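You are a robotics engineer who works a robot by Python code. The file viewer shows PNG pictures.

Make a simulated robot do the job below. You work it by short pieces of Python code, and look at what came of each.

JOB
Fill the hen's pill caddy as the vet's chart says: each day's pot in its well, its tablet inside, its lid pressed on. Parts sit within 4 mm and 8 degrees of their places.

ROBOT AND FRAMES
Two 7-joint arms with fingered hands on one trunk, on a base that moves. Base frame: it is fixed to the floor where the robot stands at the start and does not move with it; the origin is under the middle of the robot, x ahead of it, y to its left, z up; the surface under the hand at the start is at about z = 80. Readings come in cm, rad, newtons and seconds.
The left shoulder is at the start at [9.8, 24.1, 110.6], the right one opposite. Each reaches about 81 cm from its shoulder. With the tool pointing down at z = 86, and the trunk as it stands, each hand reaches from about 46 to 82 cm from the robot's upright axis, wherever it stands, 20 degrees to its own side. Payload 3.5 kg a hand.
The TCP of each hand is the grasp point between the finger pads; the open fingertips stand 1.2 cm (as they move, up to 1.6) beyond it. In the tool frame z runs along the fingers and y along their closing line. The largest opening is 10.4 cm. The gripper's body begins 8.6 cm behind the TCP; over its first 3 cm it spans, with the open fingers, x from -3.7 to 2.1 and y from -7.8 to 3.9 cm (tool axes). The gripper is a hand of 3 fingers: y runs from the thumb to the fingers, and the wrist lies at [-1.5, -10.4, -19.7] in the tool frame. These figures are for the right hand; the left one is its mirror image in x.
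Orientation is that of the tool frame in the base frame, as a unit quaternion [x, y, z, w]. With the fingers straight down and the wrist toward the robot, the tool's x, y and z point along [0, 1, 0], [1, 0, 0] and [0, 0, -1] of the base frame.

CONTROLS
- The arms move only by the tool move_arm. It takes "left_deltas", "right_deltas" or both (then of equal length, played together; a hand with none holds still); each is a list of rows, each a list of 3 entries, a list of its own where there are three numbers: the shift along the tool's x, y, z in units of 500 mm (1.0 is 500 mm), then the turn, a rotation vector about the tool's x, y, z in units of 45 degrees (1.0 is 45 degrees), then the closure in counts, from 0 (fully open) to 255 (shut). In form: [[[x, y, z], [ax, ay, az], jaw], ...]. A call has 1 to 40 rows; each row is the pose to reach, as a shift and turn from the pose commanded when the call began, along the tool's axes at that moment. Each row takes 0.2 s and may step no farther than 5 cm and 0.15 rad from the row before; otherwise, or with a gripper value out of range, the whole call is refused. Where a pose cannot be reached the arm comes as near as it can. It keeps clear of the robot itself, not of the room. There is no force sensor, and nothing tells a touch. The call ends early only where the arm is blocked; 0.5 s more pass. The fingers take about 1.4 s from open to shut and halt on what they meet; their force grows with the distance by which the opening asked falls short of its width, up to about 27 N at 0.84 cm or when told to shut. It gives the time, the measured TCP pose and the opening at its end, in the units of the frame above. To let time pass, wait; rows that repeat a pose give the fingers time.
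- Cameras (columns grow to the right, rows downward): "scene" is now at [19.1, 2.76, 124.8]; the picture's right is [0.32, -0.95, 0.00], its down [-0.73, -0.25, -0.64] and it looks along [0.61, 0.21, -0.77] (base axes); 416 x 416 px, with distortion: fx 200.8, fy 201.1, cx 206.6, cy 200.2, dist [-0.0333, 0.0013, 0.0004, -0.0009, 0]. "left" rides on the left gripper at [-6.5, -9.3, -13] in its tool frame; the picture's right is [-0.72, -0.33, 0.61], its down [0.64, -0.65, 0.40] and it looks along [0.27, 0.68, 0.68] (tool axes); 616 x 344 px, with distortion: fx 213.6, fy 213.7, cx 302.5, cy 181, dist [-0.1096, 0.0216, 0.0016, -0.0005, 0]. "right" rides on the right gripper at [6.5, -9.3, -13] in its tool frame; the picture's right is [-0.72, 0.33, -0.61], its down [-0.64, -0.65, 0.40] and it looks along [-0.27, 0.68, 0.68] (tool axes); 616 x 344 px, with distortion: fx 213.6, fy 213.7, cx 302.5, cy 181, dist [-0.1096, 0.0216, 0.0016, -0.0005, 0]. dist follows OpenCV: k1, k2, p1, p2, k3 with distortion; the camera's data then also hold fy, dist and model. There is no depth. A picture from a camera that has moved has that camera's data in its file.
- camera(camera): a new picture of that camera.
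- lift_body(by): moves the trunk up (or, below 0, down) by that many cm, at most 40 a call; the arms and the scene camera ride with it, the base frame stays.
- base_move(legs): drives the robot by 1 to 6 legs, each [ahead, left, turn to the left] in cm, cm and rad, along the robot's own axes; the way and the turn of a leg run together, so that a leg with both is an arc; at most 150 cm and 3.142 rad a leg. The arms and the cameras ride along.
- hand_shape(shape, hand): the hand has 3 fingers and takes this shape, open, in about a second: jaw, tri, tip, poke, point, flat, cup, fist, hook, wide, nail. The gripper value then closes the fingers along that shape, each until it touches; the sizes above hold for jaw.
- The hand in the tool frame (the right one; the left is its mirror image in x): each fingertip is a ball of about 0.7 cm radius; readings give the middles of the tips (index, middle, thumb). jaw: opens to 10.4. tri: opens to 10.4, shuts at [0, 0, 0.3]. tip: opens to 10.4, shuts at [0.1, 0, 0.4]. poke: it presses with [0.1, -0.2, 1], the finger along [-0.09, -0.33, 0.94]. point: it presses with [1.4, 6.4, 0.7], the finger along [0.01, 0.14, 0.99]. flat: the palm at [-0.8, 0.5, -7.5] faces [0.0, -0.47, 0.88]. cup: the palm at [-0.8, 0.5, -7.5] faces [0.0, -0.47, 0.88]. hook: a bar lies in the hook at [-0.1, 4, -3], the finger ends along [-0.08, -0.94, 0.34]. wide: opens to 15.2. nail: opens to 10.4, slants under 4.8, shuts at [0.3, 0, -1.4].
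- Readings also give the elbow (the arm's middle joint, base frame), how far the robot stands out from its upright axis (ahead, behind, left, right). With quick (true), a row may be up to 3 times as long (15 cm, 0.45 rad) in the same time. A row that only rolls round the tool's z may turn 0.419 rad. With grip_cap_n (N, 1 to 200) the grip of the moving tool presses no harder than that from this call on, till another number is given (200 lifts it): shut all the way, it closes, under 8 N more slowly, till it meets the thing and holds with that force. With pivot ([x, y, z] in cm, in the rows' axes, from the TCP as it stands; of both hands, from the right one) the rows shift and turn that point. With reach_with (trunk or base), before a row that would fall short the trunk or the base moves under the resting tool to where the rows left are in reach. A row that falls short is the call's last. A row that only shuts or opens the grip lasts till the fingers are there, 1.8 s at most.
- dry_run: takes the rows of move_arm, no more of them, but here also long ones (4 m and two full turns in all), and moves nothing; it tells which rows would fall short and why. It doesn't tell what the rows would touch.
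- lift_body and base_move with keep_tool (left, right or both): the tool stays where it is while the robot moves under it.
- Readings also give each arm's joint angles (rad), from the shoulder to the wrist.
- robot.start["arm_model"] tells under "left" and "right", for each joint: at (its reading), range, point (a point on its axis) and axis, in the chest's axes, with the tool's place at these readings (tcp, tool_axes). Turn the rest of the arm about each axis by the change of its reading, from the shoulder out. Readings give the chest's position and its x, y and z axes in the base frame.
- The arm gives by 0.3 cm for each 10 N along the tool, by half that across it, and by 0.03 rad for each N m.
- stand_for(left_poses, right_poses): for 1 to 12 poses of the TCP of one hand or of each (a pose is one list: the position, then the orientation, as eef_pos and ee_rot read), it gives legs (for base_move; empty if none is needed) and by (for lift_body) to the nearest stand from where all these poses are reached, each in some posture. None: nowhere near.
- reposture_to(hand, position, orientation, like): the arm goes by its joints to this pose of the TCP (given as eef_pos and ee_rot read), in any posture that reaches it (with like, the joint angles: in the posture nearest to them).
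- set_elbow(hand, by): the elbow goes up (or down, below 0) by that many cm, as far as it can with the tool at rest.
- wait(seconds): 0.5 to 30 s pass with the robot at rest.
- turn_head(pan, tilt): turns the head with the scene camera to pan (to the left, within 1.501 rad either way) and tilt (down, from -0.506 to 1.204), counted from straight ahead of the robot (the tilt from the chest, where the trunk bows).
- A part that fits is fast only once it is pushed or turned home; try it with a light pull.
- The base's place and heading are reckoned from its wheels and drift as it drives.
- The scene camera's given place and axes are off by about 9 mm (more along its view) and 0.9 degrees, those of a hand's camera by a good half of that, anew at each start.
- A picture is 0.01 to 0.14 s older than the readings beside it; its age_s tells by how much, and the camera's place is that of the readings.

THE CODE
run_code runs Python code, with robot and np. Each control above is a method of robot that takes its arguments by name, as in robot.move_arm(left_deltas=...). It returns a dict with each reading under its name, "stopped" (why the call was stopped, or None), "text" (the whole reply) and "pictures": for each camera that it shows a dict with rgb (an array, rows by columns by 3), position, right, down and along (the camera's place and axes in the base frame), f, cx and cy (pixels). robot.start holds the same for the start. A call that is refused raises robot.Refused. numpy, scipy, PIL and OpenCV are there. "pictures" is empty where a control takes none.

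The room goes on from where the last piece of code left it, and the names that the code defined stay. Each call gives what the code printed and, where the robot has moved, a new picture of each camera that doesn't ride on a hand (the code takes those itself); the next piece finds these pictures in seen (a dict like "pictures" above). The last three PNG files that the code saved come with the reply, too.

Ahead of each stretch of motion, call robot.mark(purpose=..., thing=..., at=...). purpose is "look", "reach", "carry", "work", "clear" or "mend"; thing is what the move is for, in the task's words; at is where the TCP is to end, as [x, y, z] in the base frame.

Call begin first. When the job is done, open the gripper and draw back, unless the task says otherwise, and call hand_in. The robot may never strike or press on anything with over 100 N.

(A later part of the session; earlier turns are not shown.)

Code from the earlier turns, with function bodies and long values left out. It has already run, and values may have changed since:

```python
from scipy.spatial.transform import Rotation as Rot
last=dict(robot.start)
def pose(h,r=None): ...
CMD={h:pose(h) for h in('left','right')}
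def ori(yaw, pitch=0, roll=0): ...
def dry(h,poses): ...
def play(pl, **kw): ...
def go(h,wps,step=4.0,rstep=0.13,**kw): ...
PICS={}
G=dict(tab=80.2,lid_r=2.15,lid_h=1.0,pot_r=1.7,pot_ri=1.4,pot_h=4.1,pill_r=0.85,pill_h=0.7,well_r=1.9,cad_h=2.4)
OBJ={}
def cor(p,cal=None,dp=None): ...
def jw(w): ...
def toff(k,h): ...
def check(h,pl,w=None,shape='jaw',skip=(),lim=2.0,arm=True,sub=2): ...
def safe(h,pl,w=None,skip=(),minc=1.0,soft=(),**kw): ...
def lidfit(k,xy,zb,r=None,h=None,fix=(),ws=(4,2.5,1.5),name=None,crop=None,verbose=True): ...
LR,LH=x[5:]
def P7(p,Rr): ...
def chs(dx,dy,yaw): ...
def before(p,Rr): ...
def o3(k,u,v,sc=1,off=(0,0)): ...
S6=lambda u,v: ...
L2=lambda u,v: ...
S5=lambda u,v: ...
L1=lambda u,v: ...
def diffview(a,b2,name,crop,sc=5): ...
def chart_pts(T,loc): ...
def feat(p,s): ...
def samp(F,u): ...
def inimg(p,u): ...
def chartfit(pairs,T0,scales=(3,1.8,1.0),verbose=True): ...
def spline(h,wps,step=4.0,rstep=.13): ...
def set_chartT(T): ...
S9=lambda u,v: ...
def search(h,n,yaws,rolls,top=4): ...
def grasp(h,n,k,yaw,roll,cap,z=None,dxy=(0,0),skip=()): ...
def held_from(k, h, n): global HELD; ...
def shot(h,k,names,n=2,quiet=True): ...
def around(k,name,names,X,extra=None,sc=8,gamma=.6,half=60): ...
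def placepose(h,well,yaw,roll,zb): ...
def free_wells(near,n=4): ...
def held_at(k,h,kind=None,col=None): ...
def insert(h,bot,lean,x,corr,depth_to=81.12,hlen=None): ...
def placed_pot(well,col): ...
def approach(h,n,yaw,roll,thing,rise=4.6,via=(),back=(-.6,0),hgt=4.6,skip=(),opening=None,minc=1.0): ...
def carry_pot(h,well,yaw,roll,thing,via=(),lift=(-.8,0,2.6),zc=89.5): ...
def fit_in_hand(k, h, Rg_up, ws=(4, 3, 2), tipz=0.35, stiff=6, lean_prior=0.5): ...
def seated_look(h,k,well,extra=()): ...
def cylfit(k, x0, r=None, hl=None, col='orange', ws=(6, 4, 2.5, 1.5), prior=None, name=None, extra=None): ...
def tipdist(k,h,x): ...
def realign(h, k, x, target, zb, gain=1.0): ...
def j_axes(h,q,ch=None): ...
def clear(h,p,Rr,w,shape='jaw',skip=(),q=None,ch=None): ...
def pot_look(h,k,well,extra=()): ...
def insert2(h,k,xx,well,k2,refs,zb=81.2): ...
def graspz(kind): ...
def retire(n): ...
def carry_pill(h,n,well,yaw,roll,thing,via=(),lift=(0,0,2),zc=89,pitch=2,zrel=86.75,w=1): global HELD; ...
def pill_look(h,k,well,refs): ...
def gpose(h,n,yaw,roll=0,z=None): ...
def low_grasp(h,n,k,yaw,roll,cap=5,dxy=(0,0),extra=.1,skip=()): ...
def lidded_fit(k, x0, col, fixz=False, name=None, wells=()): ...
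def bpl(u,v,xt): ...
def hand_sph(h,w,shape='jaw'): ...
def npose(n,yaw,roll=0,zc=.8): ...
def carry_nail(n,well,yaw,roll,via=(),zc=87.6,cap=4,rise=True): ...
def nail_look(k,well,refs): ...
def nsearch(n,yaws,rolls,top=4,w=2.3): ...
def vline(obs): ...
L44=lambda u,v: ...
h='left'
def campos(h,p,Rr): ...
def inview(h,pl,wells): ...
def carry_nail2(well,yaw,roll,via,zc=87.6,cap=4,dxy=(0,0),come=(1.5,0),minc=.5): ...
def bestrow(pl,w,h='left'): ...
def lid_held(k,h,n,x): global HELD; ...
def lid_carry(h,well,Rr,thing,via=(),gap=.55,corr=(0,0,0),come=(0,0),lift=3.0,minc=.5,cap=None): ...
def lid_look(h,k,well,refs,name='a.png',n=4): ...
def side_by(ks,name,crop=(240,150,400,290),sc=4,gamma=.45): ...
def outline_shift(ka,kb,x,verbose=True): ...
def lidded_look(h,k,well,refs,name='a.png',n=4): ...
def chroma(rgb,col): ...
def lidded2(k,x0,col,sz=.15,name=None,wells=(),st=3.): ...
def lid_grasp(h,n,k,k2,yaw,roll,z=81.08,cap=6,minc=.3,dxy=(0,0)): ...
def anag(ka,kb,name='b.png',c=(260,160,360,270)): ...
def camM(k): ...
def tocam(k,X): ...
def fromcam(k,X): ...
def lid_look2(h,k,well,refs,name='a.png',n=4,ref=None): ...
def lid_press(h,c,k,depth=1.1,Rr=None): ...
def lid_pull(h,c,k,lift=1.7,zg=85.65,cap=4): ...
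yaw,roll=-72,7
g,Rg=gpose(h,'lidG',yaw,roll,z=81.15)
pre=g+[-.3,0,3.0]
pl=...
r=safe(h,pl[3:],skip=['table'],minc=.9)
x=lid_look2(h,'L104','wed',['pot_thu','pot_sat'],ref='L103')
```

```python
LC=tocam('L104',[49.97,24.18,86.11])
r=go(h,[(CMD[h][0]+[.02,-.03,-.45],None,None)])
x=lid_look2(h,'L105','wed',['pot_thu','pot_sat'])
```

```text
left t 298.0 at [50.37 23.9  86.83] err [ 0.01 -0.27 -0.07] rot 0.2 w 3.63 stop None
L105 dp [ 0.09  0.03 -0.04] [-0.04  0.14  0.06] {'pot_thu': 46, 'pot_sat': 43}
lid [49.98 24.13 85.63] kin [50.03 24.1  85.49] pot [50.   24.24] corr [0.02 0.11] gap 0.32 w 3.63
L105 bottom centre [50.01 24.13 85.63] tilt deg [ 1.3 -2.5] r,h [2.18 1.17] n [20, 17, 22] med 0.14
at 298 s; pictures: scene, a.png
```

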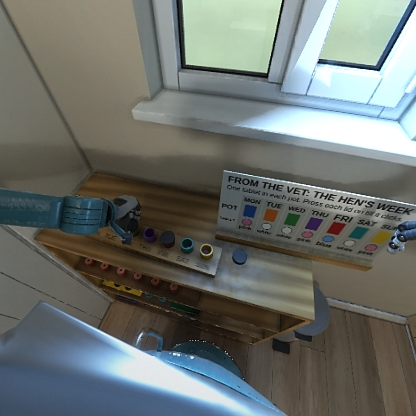

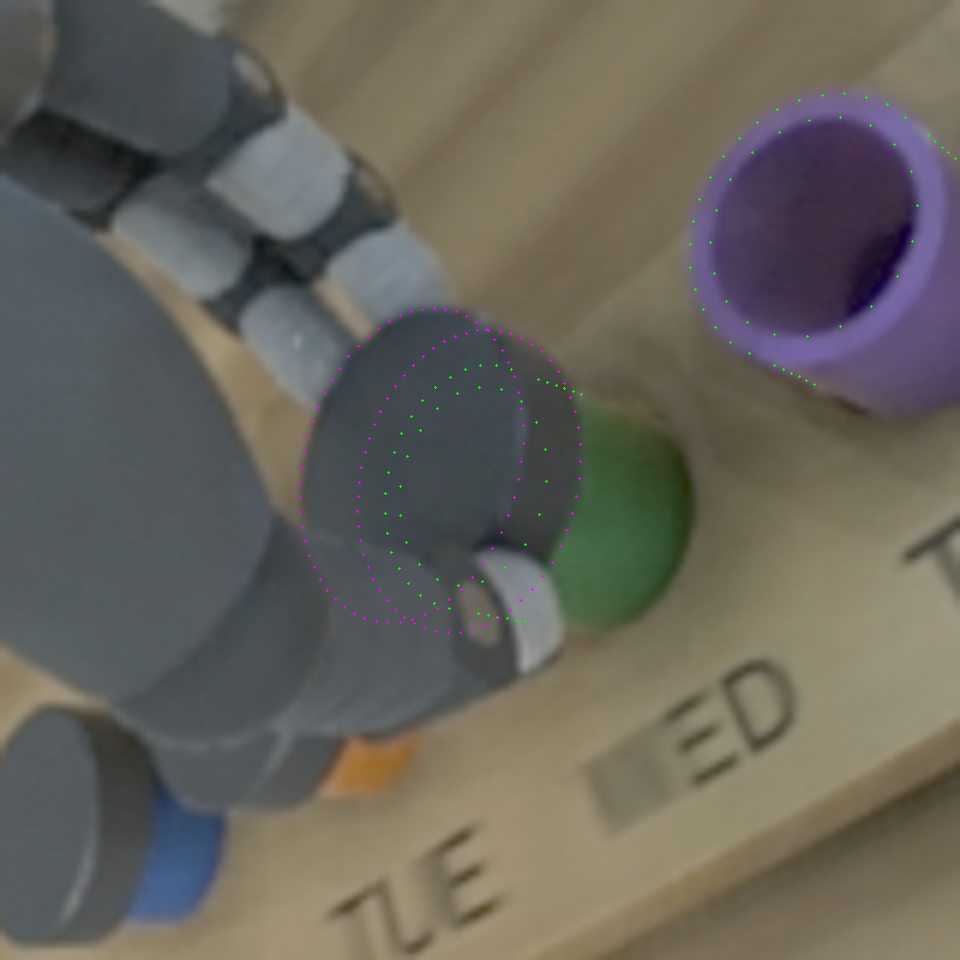

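```python
r=go(h,[(CMD[h][0]+[0,.07,-.15],None,None),(CMD[h][0]+[0,.07,-.75],None,None,.35)])
x=lid_look2(h,'L106','wed',['pot_thu','pot_sat'],ref='L105')
```

```text
left t 298.9 at [50.34 24.12 86.2 ] err [-0.02 -0.12  0.05] rot 0.2 w 3.63 stop None
L106 dp [-0.04  0.06 -0.1 ] [-0.04  0.05  0.03] {'pot_thu': 46, 'pot_sat': 42}
lid [49.97 24.26 84.94] kin [50.   24.32 84.86] pot [50.   24.24] corr [ 0.02 -0.01] gap -0.37 w 3.63
L106 bottom centre [50.01 24.26 84.94] tilt deg [ 1.29 -2.71] r,h [2.18 1.17] n [21, 19, 23] med 0.16
at 299 s; pictures: scene, a.png, b.png
```

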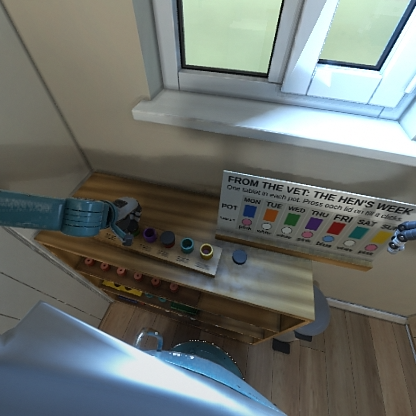

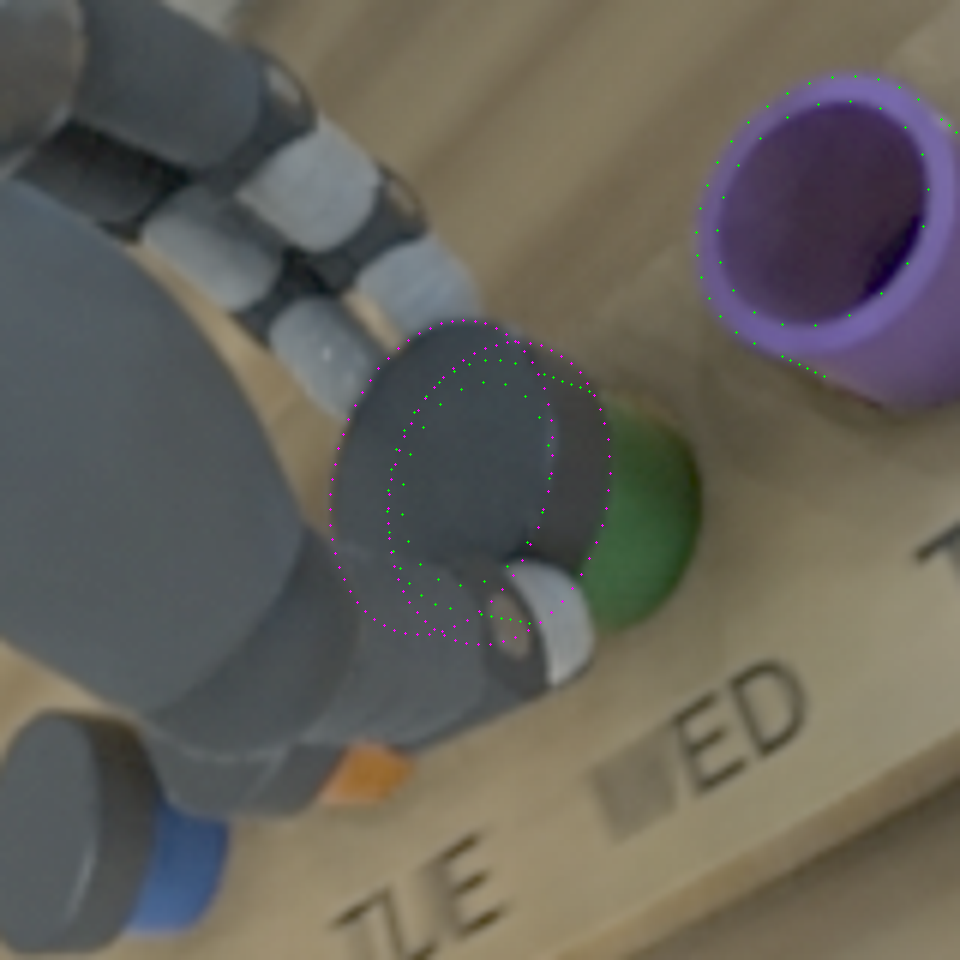

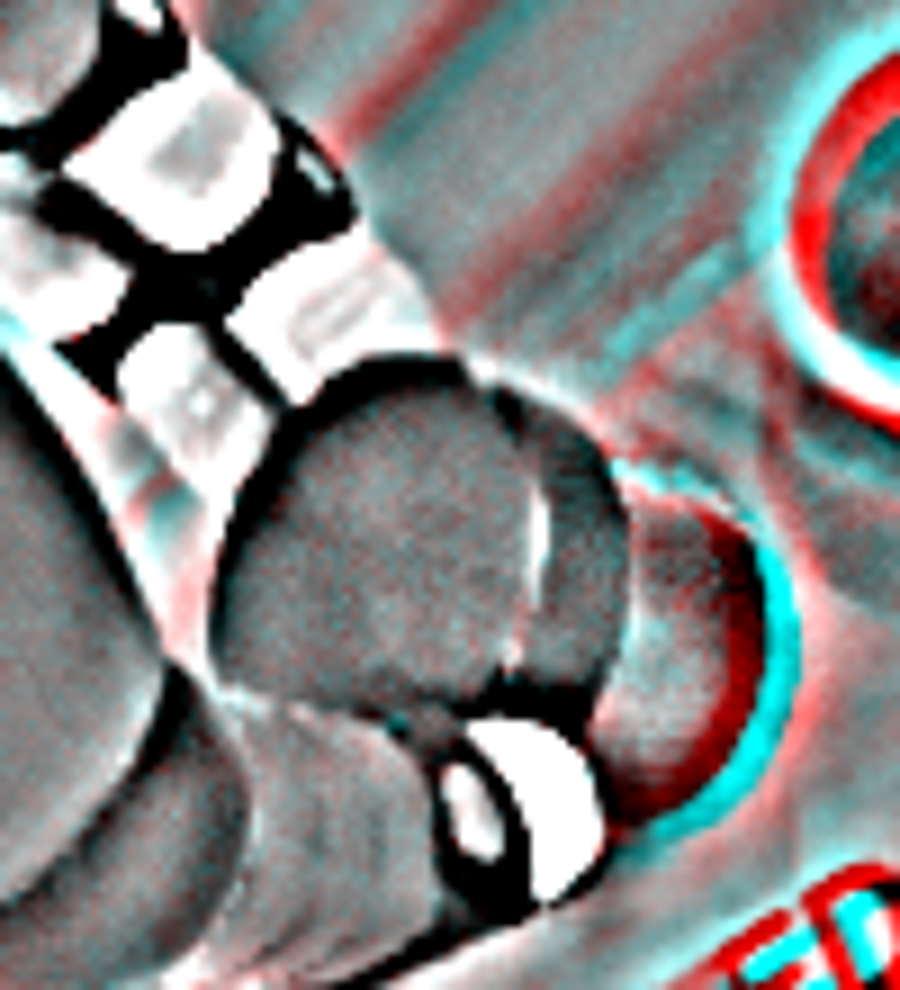

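```python
robot.mark(purpose='work',thing='lid (Wednesday)',at=[49.9,24.2,86.9])
r=go(h,[(CMD[h][0]+[0,0,-.28],None,None),(None,None,jw(5.3))])
r=go(h,[(np.r_[CMD[h][0][:2],86.9],None,None,1.0),(np.r_[CMD[h][0][:2]+[-.2,-.15],87.6],ori(0,1.2,0),None,1.0)])
xa,xb=lidded_look(h,'L107','wed',['pot_thu','pot_sat'])
```

```text
left t 300.3 at [50.18 24.   85.93] err [-0.18 -0.24  0.06] rot 0.2 w 5.16 stop None
left t 301.3 at [50.13 23.93 87.63] err [-0.03 -0.16  0.03] rot 0.2 w 5.17 stop None
L107 dp [-0.12 -0.01  0.01] [-0.04 -0.16 -0.13] {'pot_thu': 51, 'pot_sat': 43}
L107 bottom centre [49.99 24.24 84.58] tilt deg [ 1.16 -1.32] r,h [2.18 1.17] n [26, 19, 24] med 0.14
L107 bottom centre [50.14 24.31 84.38] tilt deg [-0.17 -0.89] r,h [2.18 1.17] n [26, 19, 25] med 0.11
pot [50.   24.24] well [49.98 24.13] toff [ 0.02 -0.04  0.12]
at 301 s; pictures: scene, a.png
```

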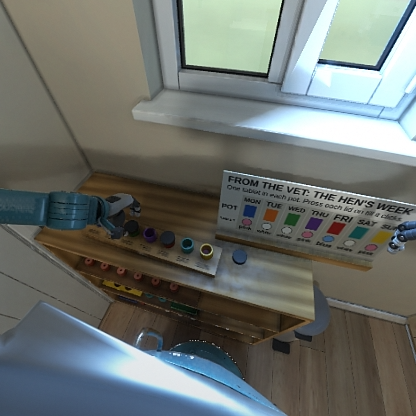

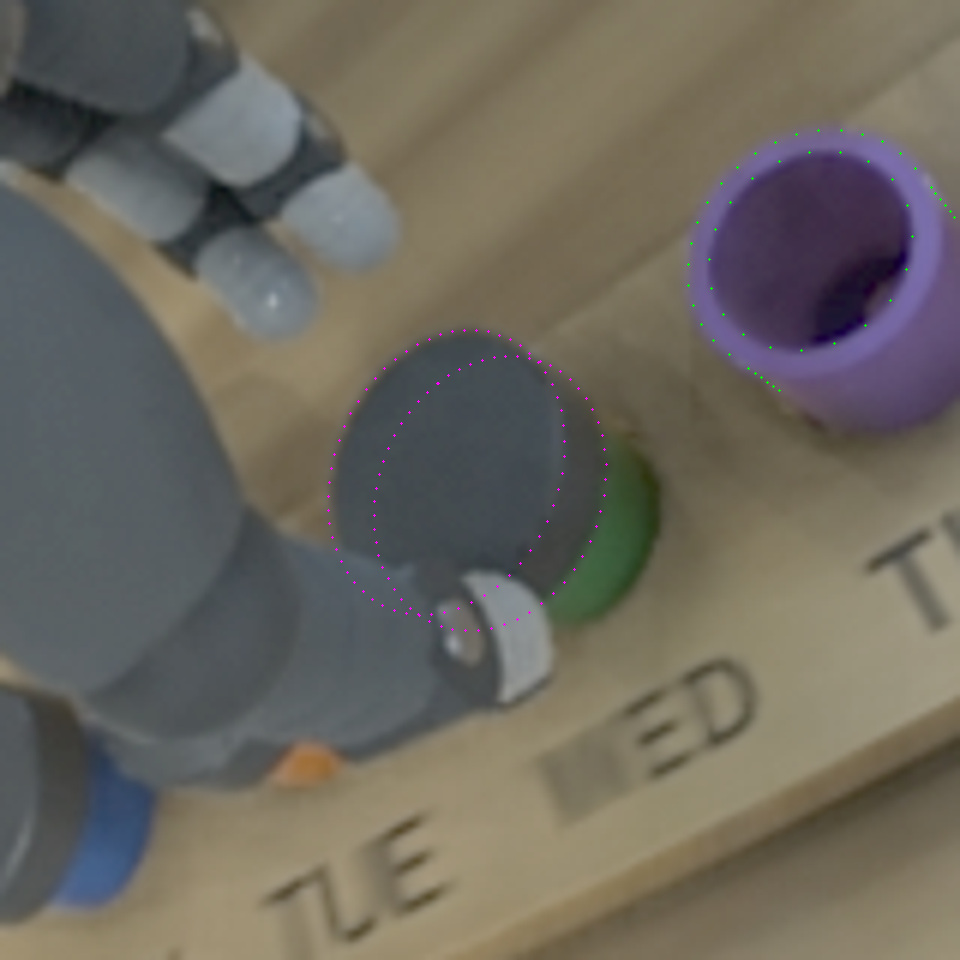

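```python
c=[50.0,24.32];p=lid_press(h,c,'L107')
shot(h,'L108',[],n=2);around('L108','b.png',[],np.r_[c,84.5],sc=5,half=70,gamma=.5)
pg,pa=lid_pull(h,c,'L107')
shot(h,'L109',['pot_thu','pot_sat'],n=4)
x=lidded2('L109',[c[0],c[1]-.1,G['tab']+1.22+1.55,0,0],'green',name='a.png',wells=['wed']);print(OBJ['wed']['xy'],toff('L109',h))
```

```text
left t 304.1 at [49.64 23.87 86.93] err [-0.24 -0.32  1.13] rot 0.3 w 0.29 stop None
[[-0.63, 0.82, 0.46], [0.98, 0.83, 0.34], [0.12, -0.86, 0.28]] [49.91 24.03 86.58]
left t 306.4 at [49.85 24.07 85.65] err [-0.09 -0.14  0.  ] rot 0.2 w 5.3 stop None
left t 307.7 at [49.86 24.06 85.67] err [-0.08 -0.15  0.02] rot 0.3 w 3.82 stop None
left t 308.7 at [49.68 24.11 87.44] err [-0.26 -0.1   0.09] rot 0.4 w 3.81 stop None
rose [-0.18  0.05  1.77]
L109 dp [ 0.01 -0.05  0.03] [-0.01 -0.05 -0.09] {'pot_thu': 48, 'pot_sat': 42}
pot bottom [49.81 24.27 82.71] tilt [-0.97  0.63] top [49.73 24.32 87.28] n 34 35 med 0.11
[49.98 24.13] [-0.21 -0.11  0.08]
at 309 s; pictures: scene, b.png, a.png
```

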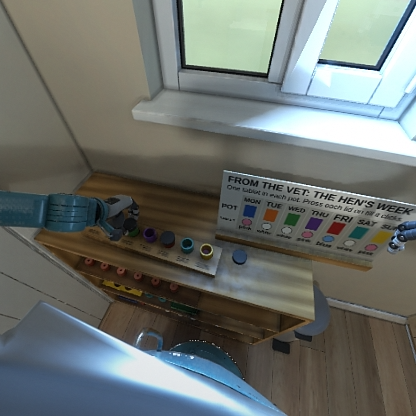

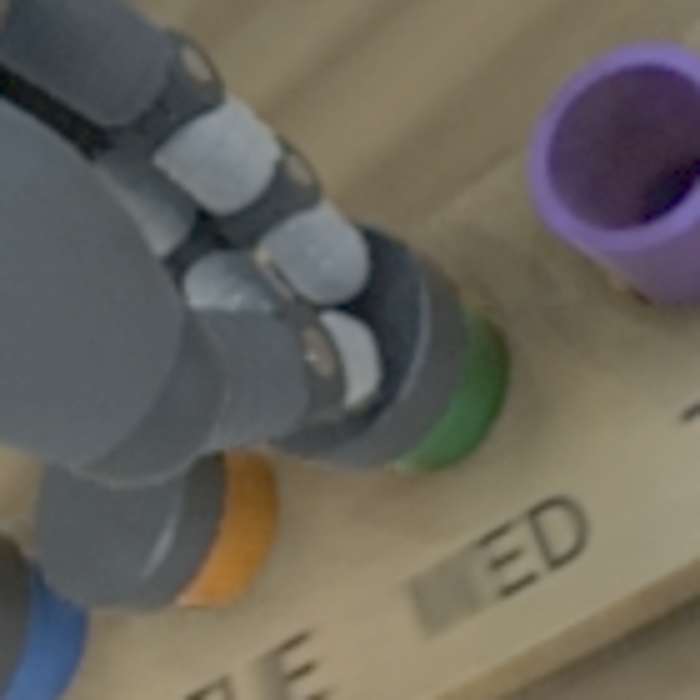

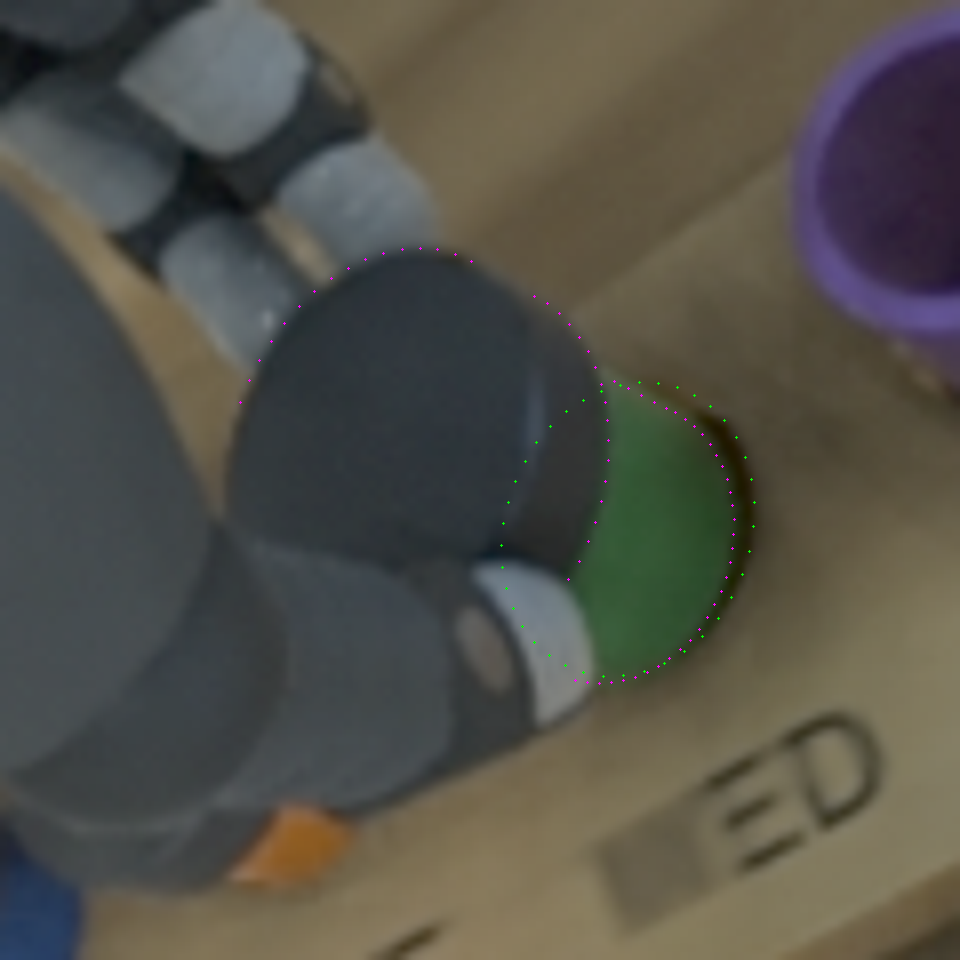

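```python
r=go(h,[(pg+[.07,-.11,1.5],None,None),(pg+[.07,-.11,.7],None,None,.4)])
shot(h,'L110',['pot_thu','pot_sat'],n=3);around('L110','a.png',['wed'],[50,24.1,84.5],sc=6,half=80,gamma=.5);anag('L109','L110')
```

```text
left t 310.0 at [49.81 23.84 86.52] err [-0.2  -0.26  0.17] rot 0.4 w 3.81 stop None
L110 dp [-0.01 -0.11  0.11] [ 0.05 -0.13 -0.09] {'pot_thu': 49, 'pot_sat': 43}
at 310 s; pictures: scene, a.png, b.png
```

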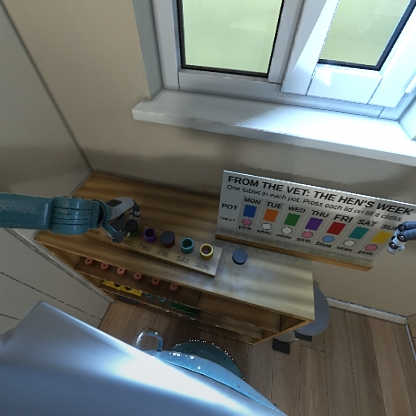

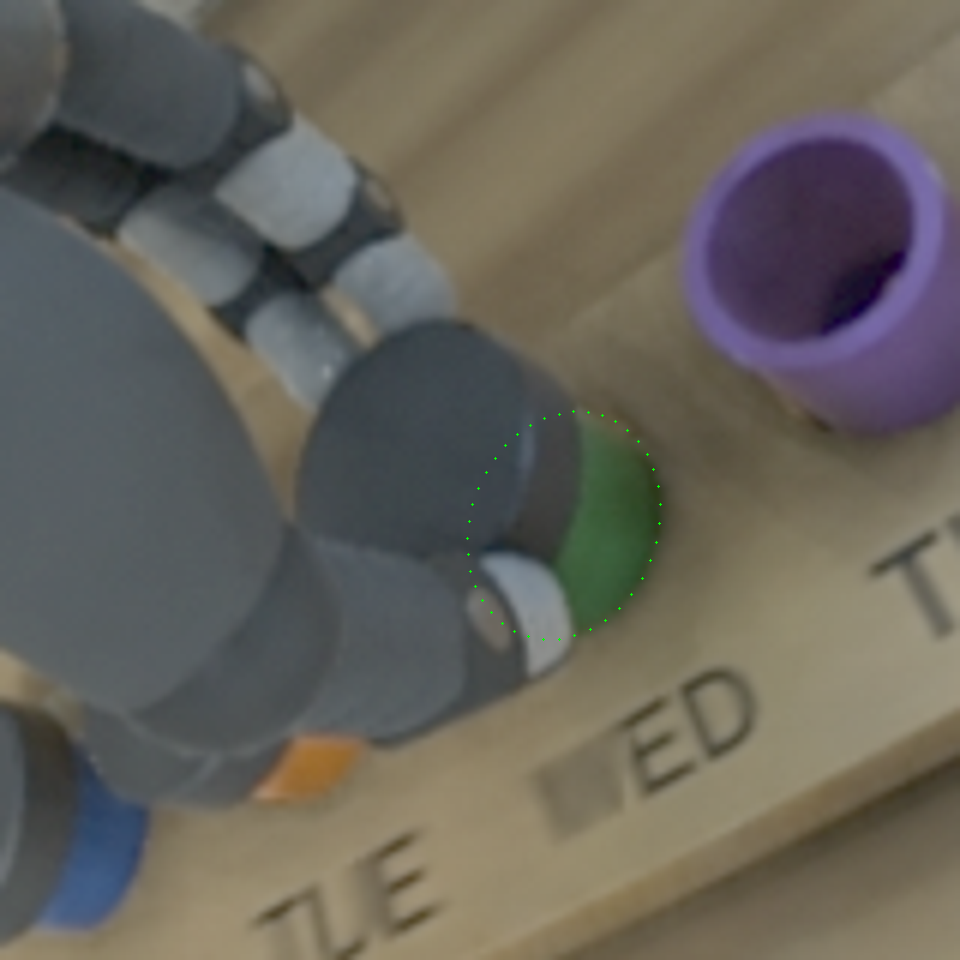

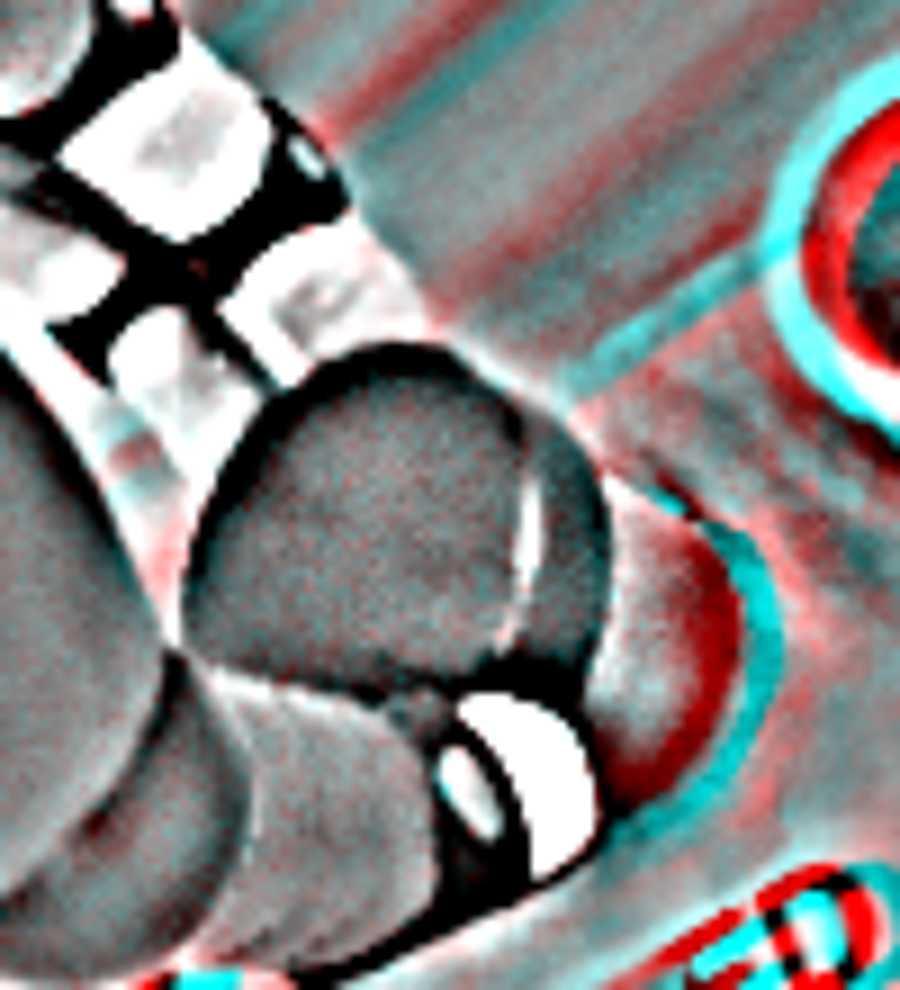

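```python
r=go(h,[(pg+[.12,-.05,.08],None,None,.4)])
robot.mark(purpose='clear',thing='lid (Wednesday)',at=list(pg+[0,0,2.4]))
r=go(h,[(None,None,jw(5.5))])
OBJ['lid_wed']={'kind':'lid','xy':np.array([49.98,24.13]),'dz':4.55}
for yaw,roll in [(-75,0),(-65,0),(-58,0),(-50,0)]:
    g,Rg=gpose(h,'lidA',yaw,roll,z=81.1);pre=g+[0,0,3.2]
    pl=spline(h,[(CMD[h][0]+[0,0,2.4],None,None,1.5),([49.5,10,89],ori(yaw/2,1.2,0)),(pre+[-.5,2,4.2],Rg),(pre,Rg,None,1.8),(g,Rg,None,1.5)])
    print(yaw,roll);check(h,pl,skip=['table','lidA','lid_wed','pot_wed'],lim=3)
print(dry(h,[(g+[0,0,3],ori(-60,1.2,0)),(g,ori(-60,1.2,0))]) if False else '')
```

```text
left t 310.8 at [49.91 24.01 85.86] err [-0.15 -0.15  0.13] rot 0.1 w 3.81 stop None
left t 312.2 at [49.9  24.03 85.87] err [-0.16 -0.13  0.14] rot 0.2 w 5.24 stop None
-75 0
left 18 rows; ikerr 0.0 q [ 1.27  0.47 -1.81  1.73  0.91 -0.59  0.33] {'caddy': (1.3, 'thumb', 17), 'foot': (1.6, 'finger', 17), 'lidFri': (2.0, 'thumb', 6), 'pot_sun': (2.1, 'thumb', 11), 'pot_thu': (2.3, 'thumb', 4), 'pot_sat': (2.3, 'thumb', 8), 'potF': (2.5, 'thumb', 6), 'lid_tue': (2.9, 'finger', 0)}
-65 0
left 17 rows; ikerr 0.0 q [ 1.21  0.48 -1.76  1.79  0.67 -0.7   0.63] {'foot': (1.0, 'finger', 16), 'caddy': (1.6, 'thumb', 16), 'lidFri': (2.0, 'thumb', 5), 'pot_sun': (2.1, 'thumb', 10), 'pot_thu': (2.3, 'thumb', 3), 'pot_sat': (2.3, 'thumb', 8), 'board': (2.4, 'finger', 16), 'potF': (2.5, 'thumb', 6), 'lid_tue': (2.9, 'finger', 0)}
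-58 0
left 17 rows; ikerr 0.0 q [ 1.18  0.47 -1.73  1.82  0.55 -0.8   0.8 ] {'foot': (0.6, 'finger', 16), 'caddy': (1.8, 'thumb', 16), 'board': (2.0, 'finger', 16), 'lidFri': (2.0, 'thumb', 5), 'pot_sun': (2.1, 'thumb', 9), 'pot_thu': (2.3, 'thumb', 3), 'pot_sat': (2.3, 'thumb', 7), 'potF': (2.5, 'thumb', 5), 'lid_tue': (2.9, 'finger', 0)}
-50 0
left 16 rows; ikerr 0.0 q [ 1.14  0.46 -1.71  1.85  0.44 -0.91  0.97] {'foot': (0.3, 'finger', 15), 'board': (1.6, 'finger', 15), 'lidFri': (2.0, 'thumb', 5), 'pot_sun': (2.1, 'thumb', 9), 'caddy': (2.2, 'thumb', 15), 'pot_thu': (2.3, 'thumb', 3), 'pot_sat': (2.3, 'thumb', 7), 'potF': (2.5, 'thumb', 5), 'lid_tue': (2.9, 'finger', 0)}

at 312 s; pictures: scene
```

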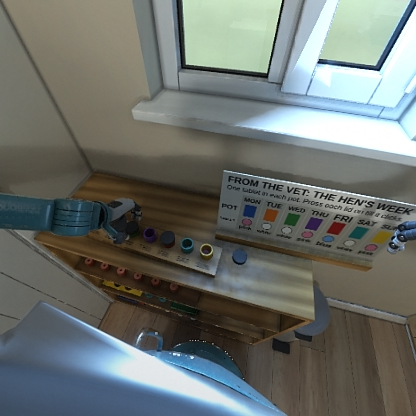

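```python
yaw,roll=-72,0
g,Rg=gpose(h,'lidA',yaw,roll,z=81.1);pre=g+[0,0,3.2]
pl=spline(h,[(CMD[h][0]+[0,0,2.4],None,None,1.5),([49.5,10,89],ori(yaw/2,1.2,0)),(pre+[-.5,2,4.2],Rg),(pre,Rg,None,1.8)])
print(dry(h,[(x[0],x[1]) for x in pl]+[(g,Rg)]))
check(h,pl,skip=['table'],lim=2)
robot.mark(purpose='reach',thing='lid (Thursday)',at=list(g))
r=play({h:pl[:2]});xa,xb=lidded_look(h,'L111','wed',['pot_thu','pot_sat'],name='b.png')
r=safe(h,pl[2:],skip=['table'],minc=.9);print(r['left_joint angles'])
shot(h,'L112',['lidA']);print(toff('L112',h),OBJ['lidA']['xy'])
around('L112','a.png',['lidA'],[50.2,-9.4,80.5],sc=5,half=100)
```

```text
every row is in reach
left fingertips at the last pose, as now bent (base frame): [[50.5, -13.1, 80.8], [52.1, -12.7, 80.8], [48.9, -6.4, 80.8]]
left 16 rows; ikerr 0.0 q [ 1.32  0.5  -1.77  1.83  0.88 -0.67  0.44] {'lid_wed': (0.4, 'thumb', 0), 'pot_wed': (0.9, 'thumb', 0)}
left t 313.1 at [49.97 23.93 87.71] err [-0.09 -0.1   0.14] rot 0.4 w 5.24 stop None
L111 dp [-0.04 -0.02  0.06] [ 0.02 -0.13  0.03] {'pot_thu': 49, 'pot_sat': 42}
L111 bottom centre [49.78 24.03 84.58] tilt deg [-0.85 -0.72] r,h [2.11 1.17] n [27, 20, 26] med 0.12
L111 bottom centre [50.01 24.21 84.22] tilt deg [-0.25 -0.33] r,h [2.18 1.17] n [27, 19, 25] med 0.12
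pot [50.   24.24] well [49.98 24.13] toff [-0.   -0.04  0.16]
left 14 rows; ikerr 0.0 q [ 1.31  0.5  -1.77  1.83  0.88 -0.68  0.43] {'lid_wed': (1.5, 'thumb', 0)}
left t 316.2 at [49.92 -9.63 84.45] err [-0.09 -0.12  0.15] rot 0.1 w 5.24 stop None
[1.328, 0.492, -1.792, 1.82, 0.876, -0.663, 0.454]
L112 dp [-0.03 -0.01  0.03] [ 0.03 -0.04  0.01] {'lidA': 29}
[-0.05 -0.15  0.16] [50.21 -9.45]
at 316 s; pictures: scene, b.png, a.png
```

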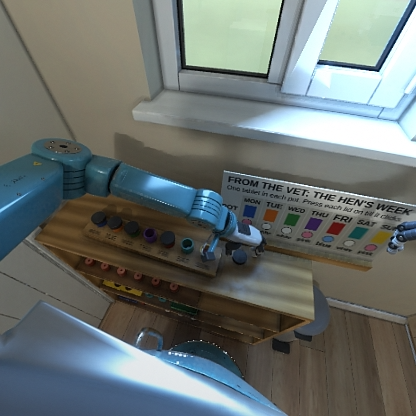

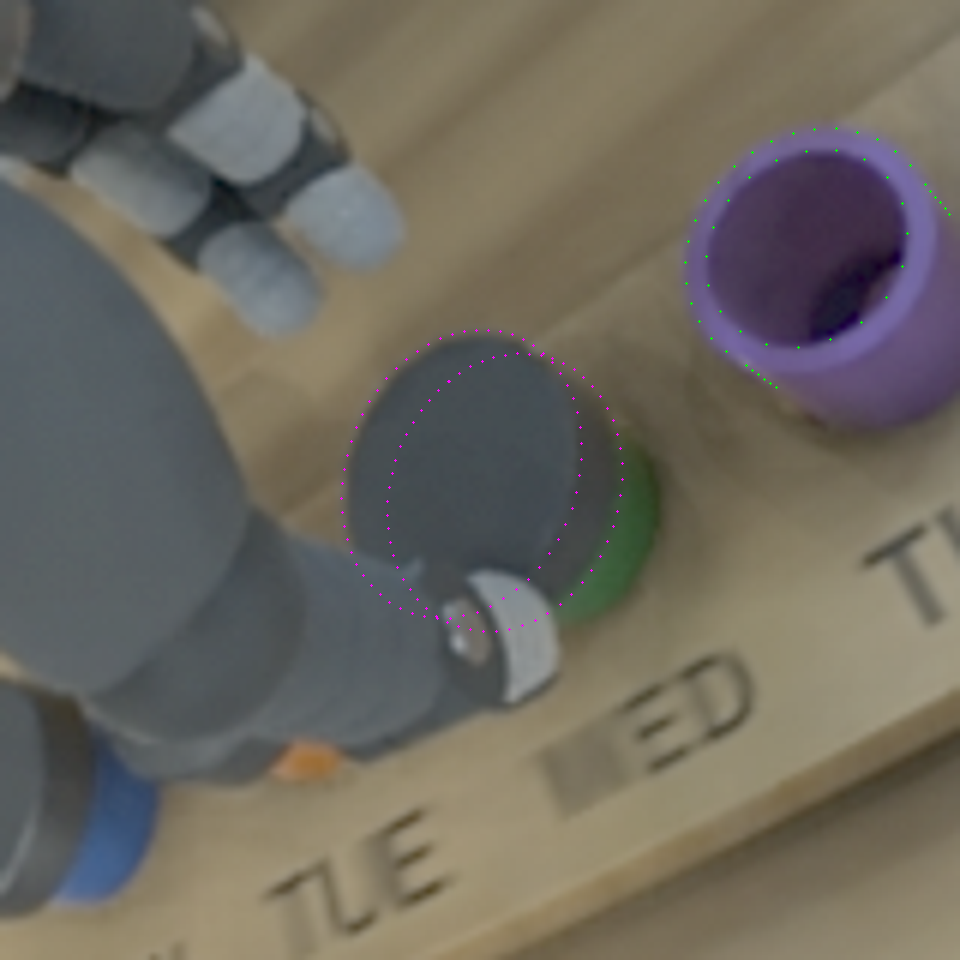

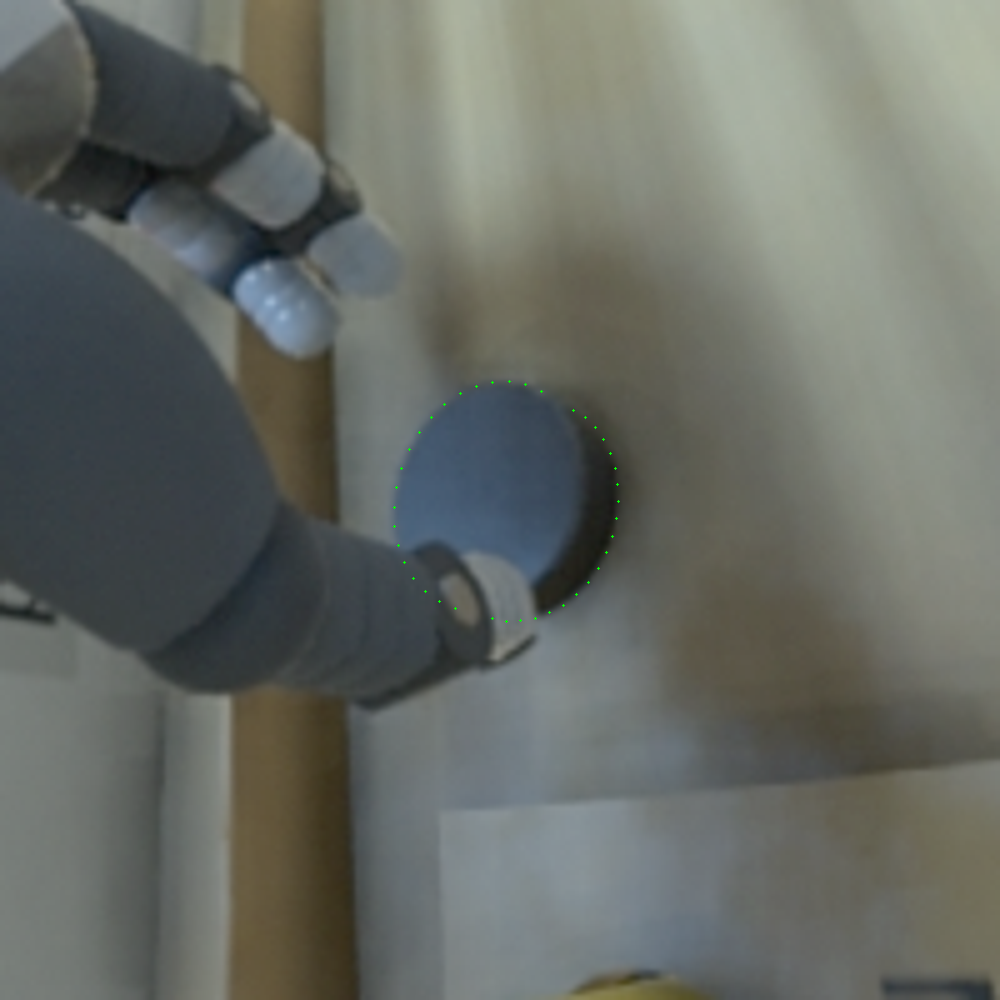

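```python
print(last['left_fingertips'])
x=lid_grasp(h,'lidA','L112','L113',-72,0,z=81.08,dxy=(-.05,.14))
```

```text
[[-0.6, 3.42, 0.37], [1.13, 3.49, 0.39], [-0.02, -3.56, 0.29]]
left 3 rows; ikerr 0.0 q [ 1.27  0.48 -1.81  1.75  0.83 -0.6   0.43] {'caddy': (1.1, 'thumb', 2), 'foot': (1.4, 'finger', 2)}
left t 317.1 at [50.01 -9.22 81.14] err [ 0.01 -0.    0.06] rot 0.2 w 5.25 stop None
[[ 50.51 -12.66  80.85]
 [ 52.18 -12.19  80.83]
 [ 48.88  -5.85  80.77]]
left t 318.4 at [49.99 -9.2  81.12] err [-0.01  0.02  0.04] rot 0.2 w 3.79 stop None
[[-0.64, 2.39, 0.4], [1.1, 2.49, 0.43], [-0.07, -2.8, 0.3]]
L113 bottom centre [50.09 -8.91 80.35] tilt deg [-0.14 -2.74] r,h [2.18 1.17] n [21, 15, 17] med 0.13
L113 bottom centre [50.32 -9.18 79.96] tilt deg [-0.04  0.02] r,h [2.18 1.17] n [21, 15, 18] med 0.17
L113 bottom centre [50.32 -9.17 79.96] tilt deg [0.04 0.89] r,h [2.18 1.17] n [22, 15, 19] med 0.15
[49.99 -9.2  81.12] [0.33 0.05 1.16]
at 318 s; pictures: scene, a.png
```

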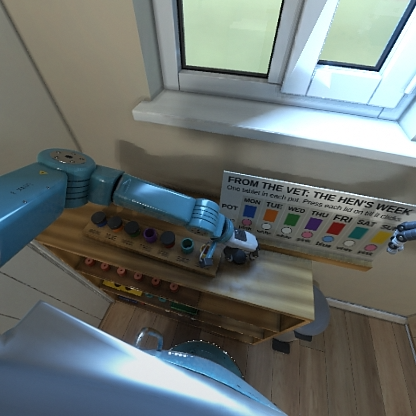

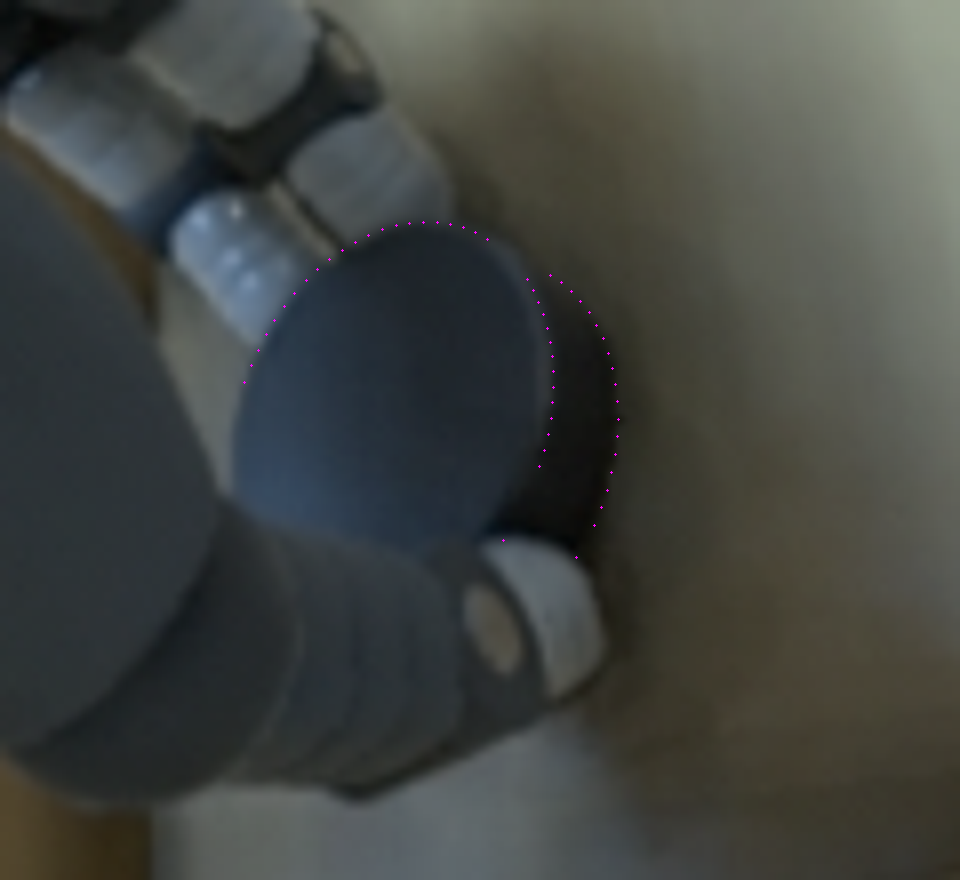

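```python
Ms=[];cs=[]
for k in PICS:
    if k.startswith('L') and 'state' in PICS[k] and k[1:].isdigit() and int(k[1:])>54:
        p=cor(PICS[k],None,{});P_,Q_=pose('left',PICS[k]['state']);Ms.append(Q_.inv()*Rot.from_matrix(np.array([p['right'],p['down'],p['along']]).T));cs.append(Q_.inv().apply(p['position']-P_))
MT=Rot.concatenate(Ms).mean();CT=np.mean(cs,0);print(CT,np.std(cs,0))
c2t=lambda L:MT.apply(L)+CT
for k,X in [('L81',[54.75,49.57,80.0]),('L93',[45.0,45.62,80.0]),('L103',[68.89,17.68,80.0]),('L104',[49.97,24.18,86.11]),('L113',[50.3,-9.15,80.0])]:
    L=tocam(k,X);print(k,L,c2t(L),PICS[k]['state']['left_fingertips'],pose('left',PICS[k]['state'])[0])
```

```text
[ -7.1   -9.99 -13.22] [0.1  0.1  0.08]
L81 [ 0.43  4.2  18.41] [ 0.32 -0.41  1.28] [[-0.63, 2.01, 0.4], [1.09, 2.3, 0.31], [0.02, -3.0, 0.29]] [55.01 49.31 81.19]
L93 [ 0.57  3.93 18.42] [ 0.05 -0.27  1.26] [[-0.54, 2.41, 0.43], [1.1, 2.38, 0.36], [-0.03, -3.01, 0.32]] [45.33 45.58 81.32]
L103 [ 0.65  3.93 18.35] [-0.03 -0.35  1.26] [[-0.6, 2.38, 0.36], [1.11, 2.4, 0.43], [-0.02, -2.93, 0.35]] [68.85 17.29 81.29]
L104 [ 0.59  3.97 18.39] [ 0.05 -0.33  1.27] [[-0.62, 2.32, 0.42], [1.2, 2.24, 0.4], [0.06, -2.89, 0.3]] [50.32 23.91 87.45]
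L113 [ 0.35  3.95 18.54] [ 0.25 -0.13  1.22] [[-0.64, 2.39, 0.4], [1.1, 2.49, 0.43], [-0.07, -2.8, 0.3]] [49.99 -9.2  81.12]
at 318 s; pictures: none, as the robot has not moved
```

```python
lid_held('L113',h,'lidA',x);LC=tocam('L113',[50.3,-9.15,80.0]);HELD=c2t(LC)+[0,0,.04]
print(OBJ['pot_thu']['xy'],OBJ['thu']['xy'],OBJ['pot_sat']['xy'],OBJ['pot_sun']['xy'])
res=lid_carry(h,'thu',ori(-8,1.2,0),'lid (Thursday)',via=[([49.5,-8.5,87.6],None,None,2.5),([48.5,-2,89],ori(-58,1.2,0)),([48.8,10,89],ori(-25,1.2,0))],corr=(-.05,-.17,0.1),come=(0,-1.5),gap=.8)
x=lid_look2(h,'L114','thu',['pot_sat','pot_sun'],ref='L113')
```

```text
HELD [0.33 0.05 1.16]
[49.34 18.02] [49.5  18.15] [48.58  6.14] [48.04  0.31]
left 16 rows; ikerr 0.0 q [ 1.07  1.28 -1.62  2.38  0.28 -1.09  1.44] {'pot_thu': (1.0, 'thumb', 15), 'foot': (1.6, 'finger', 0), 'caddy': (1.7, 'thumb', 0)}
left t 322.0 at [49.37 17.68 87.38] err [-0.08 -0.24  0.11] rot 0.2 w 3.61 stop None
[[-0.64, 2.39, 0.4], [1.1, 2.49, 0.43], [-0.07, -2.8, 0.3]] [1.073, 1.281, -1.62, 2.381, 0.284, -1.096, 1.438]
L114 dp [-0.04  0.03  0.07] [-0.14 -0.14 -0.03] {'pot_sat': 44, 'pot_sun': 52}
lid [49.28 18.05 86.18] kin [49.3  17.94 86.12] pot [49.34 18.02] corr [ 0.06 -0.04] gap 0.87 w 3.61
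L114 bottom centre [49.27 18.1  86.18] tilt deg [ 0.42 -3.44] r,h [2.18 1.17] n [20, 15, 14] med 0.13
at 322 s; pictures: scene, a.png, b.png
```

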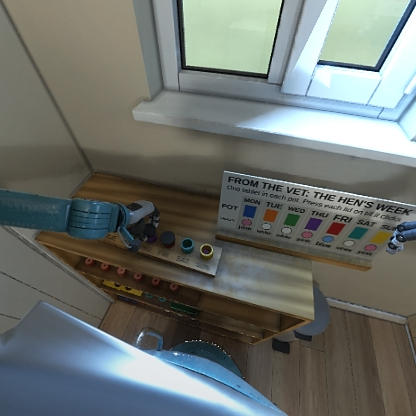

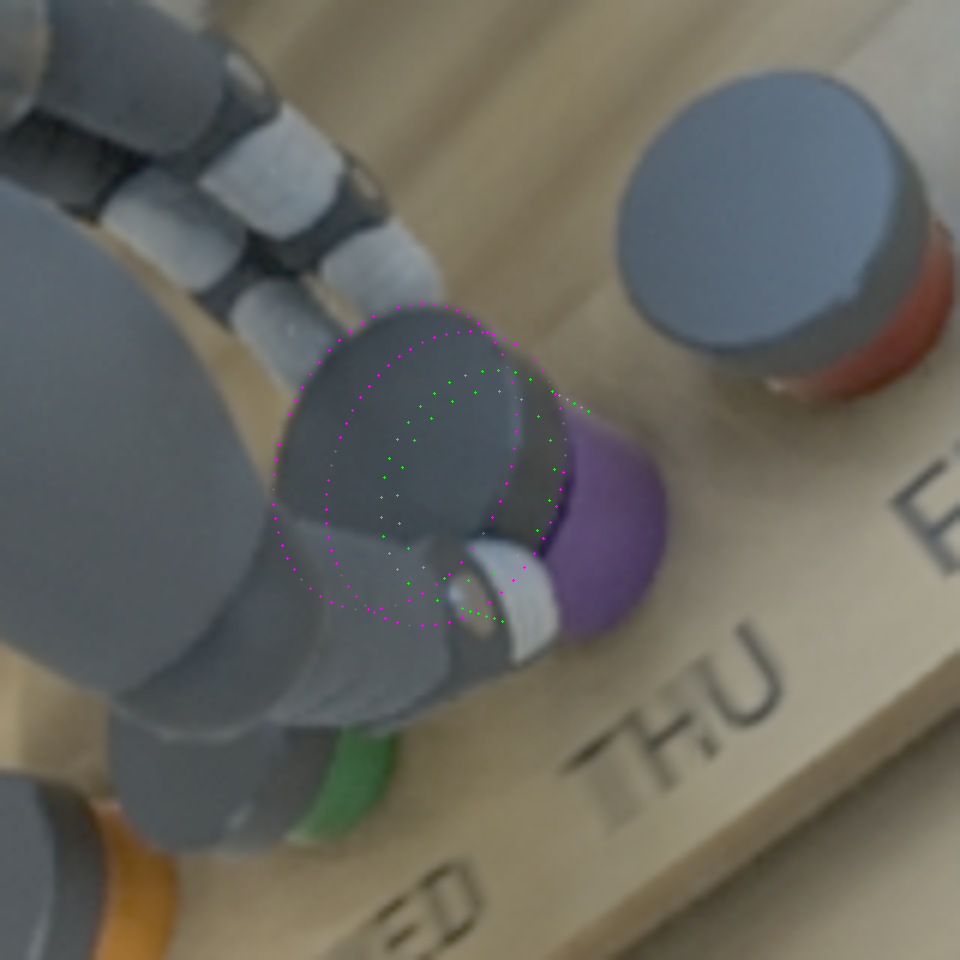

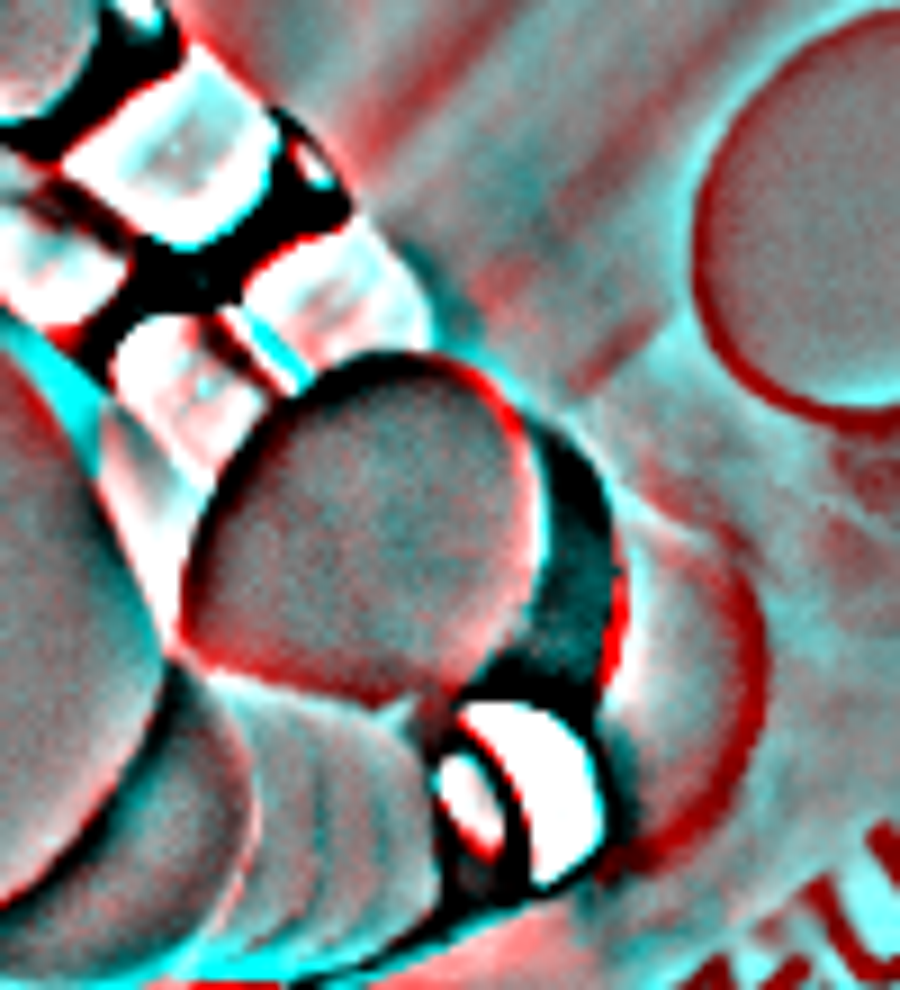

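```python
for k in['L104','L105','L106','L107','L109','L110','L111','L114']:
    try: xx=lidfit(k,np.array([49.03,12.25]),84.4,LR,LH,fix=(2,3,4))
    except Exception as e: print(k,e)
```

```text
L104 bottom centre [49.03 12.24 84.4 ] tilt deg [ 2.96 -0.13] r,h [2.14 1.33] n [40, 30, 33] med 0.13
L105 bottom centre [49.21 12.17 84.1 ] tilt deg [ 2.83 -0.12] r,h [2.18 1.36] n [40, 30, 31] med 0.12
L106 bottom centre [49.02 12.23 84.4 ] tilt deg [ 2.78 -0.2 ] r,h [2.13 1.34] n [40, 30, 33] med 0.18
L107 bottom centre [49.03 12.22 84.4 ] tilt deg [ 2.93 -0.15] r,h [2.15 1.32] n [40, 29, 33] med 0.13
L109 bottom centre [49.03 12.25 84.4 ] tilt deg [ 2.38 -1.11] r,h [2.14 1.33] n [40, 30, 34] med 0.14
L110 bottom centre [49.02 12.24 84.4 ] tilt deg [ 2.52 -0.55] r,h [2.14 1.34] n [40, 29, 34] med 0.13
L111 bottom centre [49.03 12.23 84.4 ] tilt deg [ 2.74 -0.85] r,h [2.14 1.32] n [40, 30, 33] med 0.14
L114 bottom centre [49.01 12.22 84.4 ] tilt deg [ 2.44 -0.37] r,h [2.13 1.32] n [40, 28, 32] med 0.14
at 322 s; pictures: none, as the robot has not moved
```

```python
LC=tocam('L114',[49.275,18.07,86.18])
r=go(h,[(CMD[h][0]+[.03,-.08,-.5],None,None)])
x=lid_look2(h,'L115','thu',['pot_sat','pot_sun']);xx=lidfit('L115',np.array([49.03,12.25]),84.4,LR,LH,fix=(2,3,4))
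```

```text
left t 322.6 at [49.35 17.7  86.81] err [-0.13 -0.14  0.04] rot 0.2 w 3.61 stop None
L115 dp [-0.03  0.06 -0.03] [-0.08 -0.02  0.01] {'pot_sat': 43, 'pot_sun': 52}
lid [49.35 17.91 85.6 ] kin [49.28 17.96 85.55] pot [49.34 18.02] corr [-0.01  0.11] gap 0.29 w 3.61
L115 bottom centre [49.33 17.93 85.6 ] tilt deg [ 0.84 -3.37] r,h [2.18 1.17] n [22, 15, 19] med 0.11
L115 bottom centre [49.03 12.21 84.4 ] tilt deg [ 2.99 -0.13] r,h [2.14 1.29] n [40, 29, 33] med 0.12
at 323 s; pictures: scene, a.png
```

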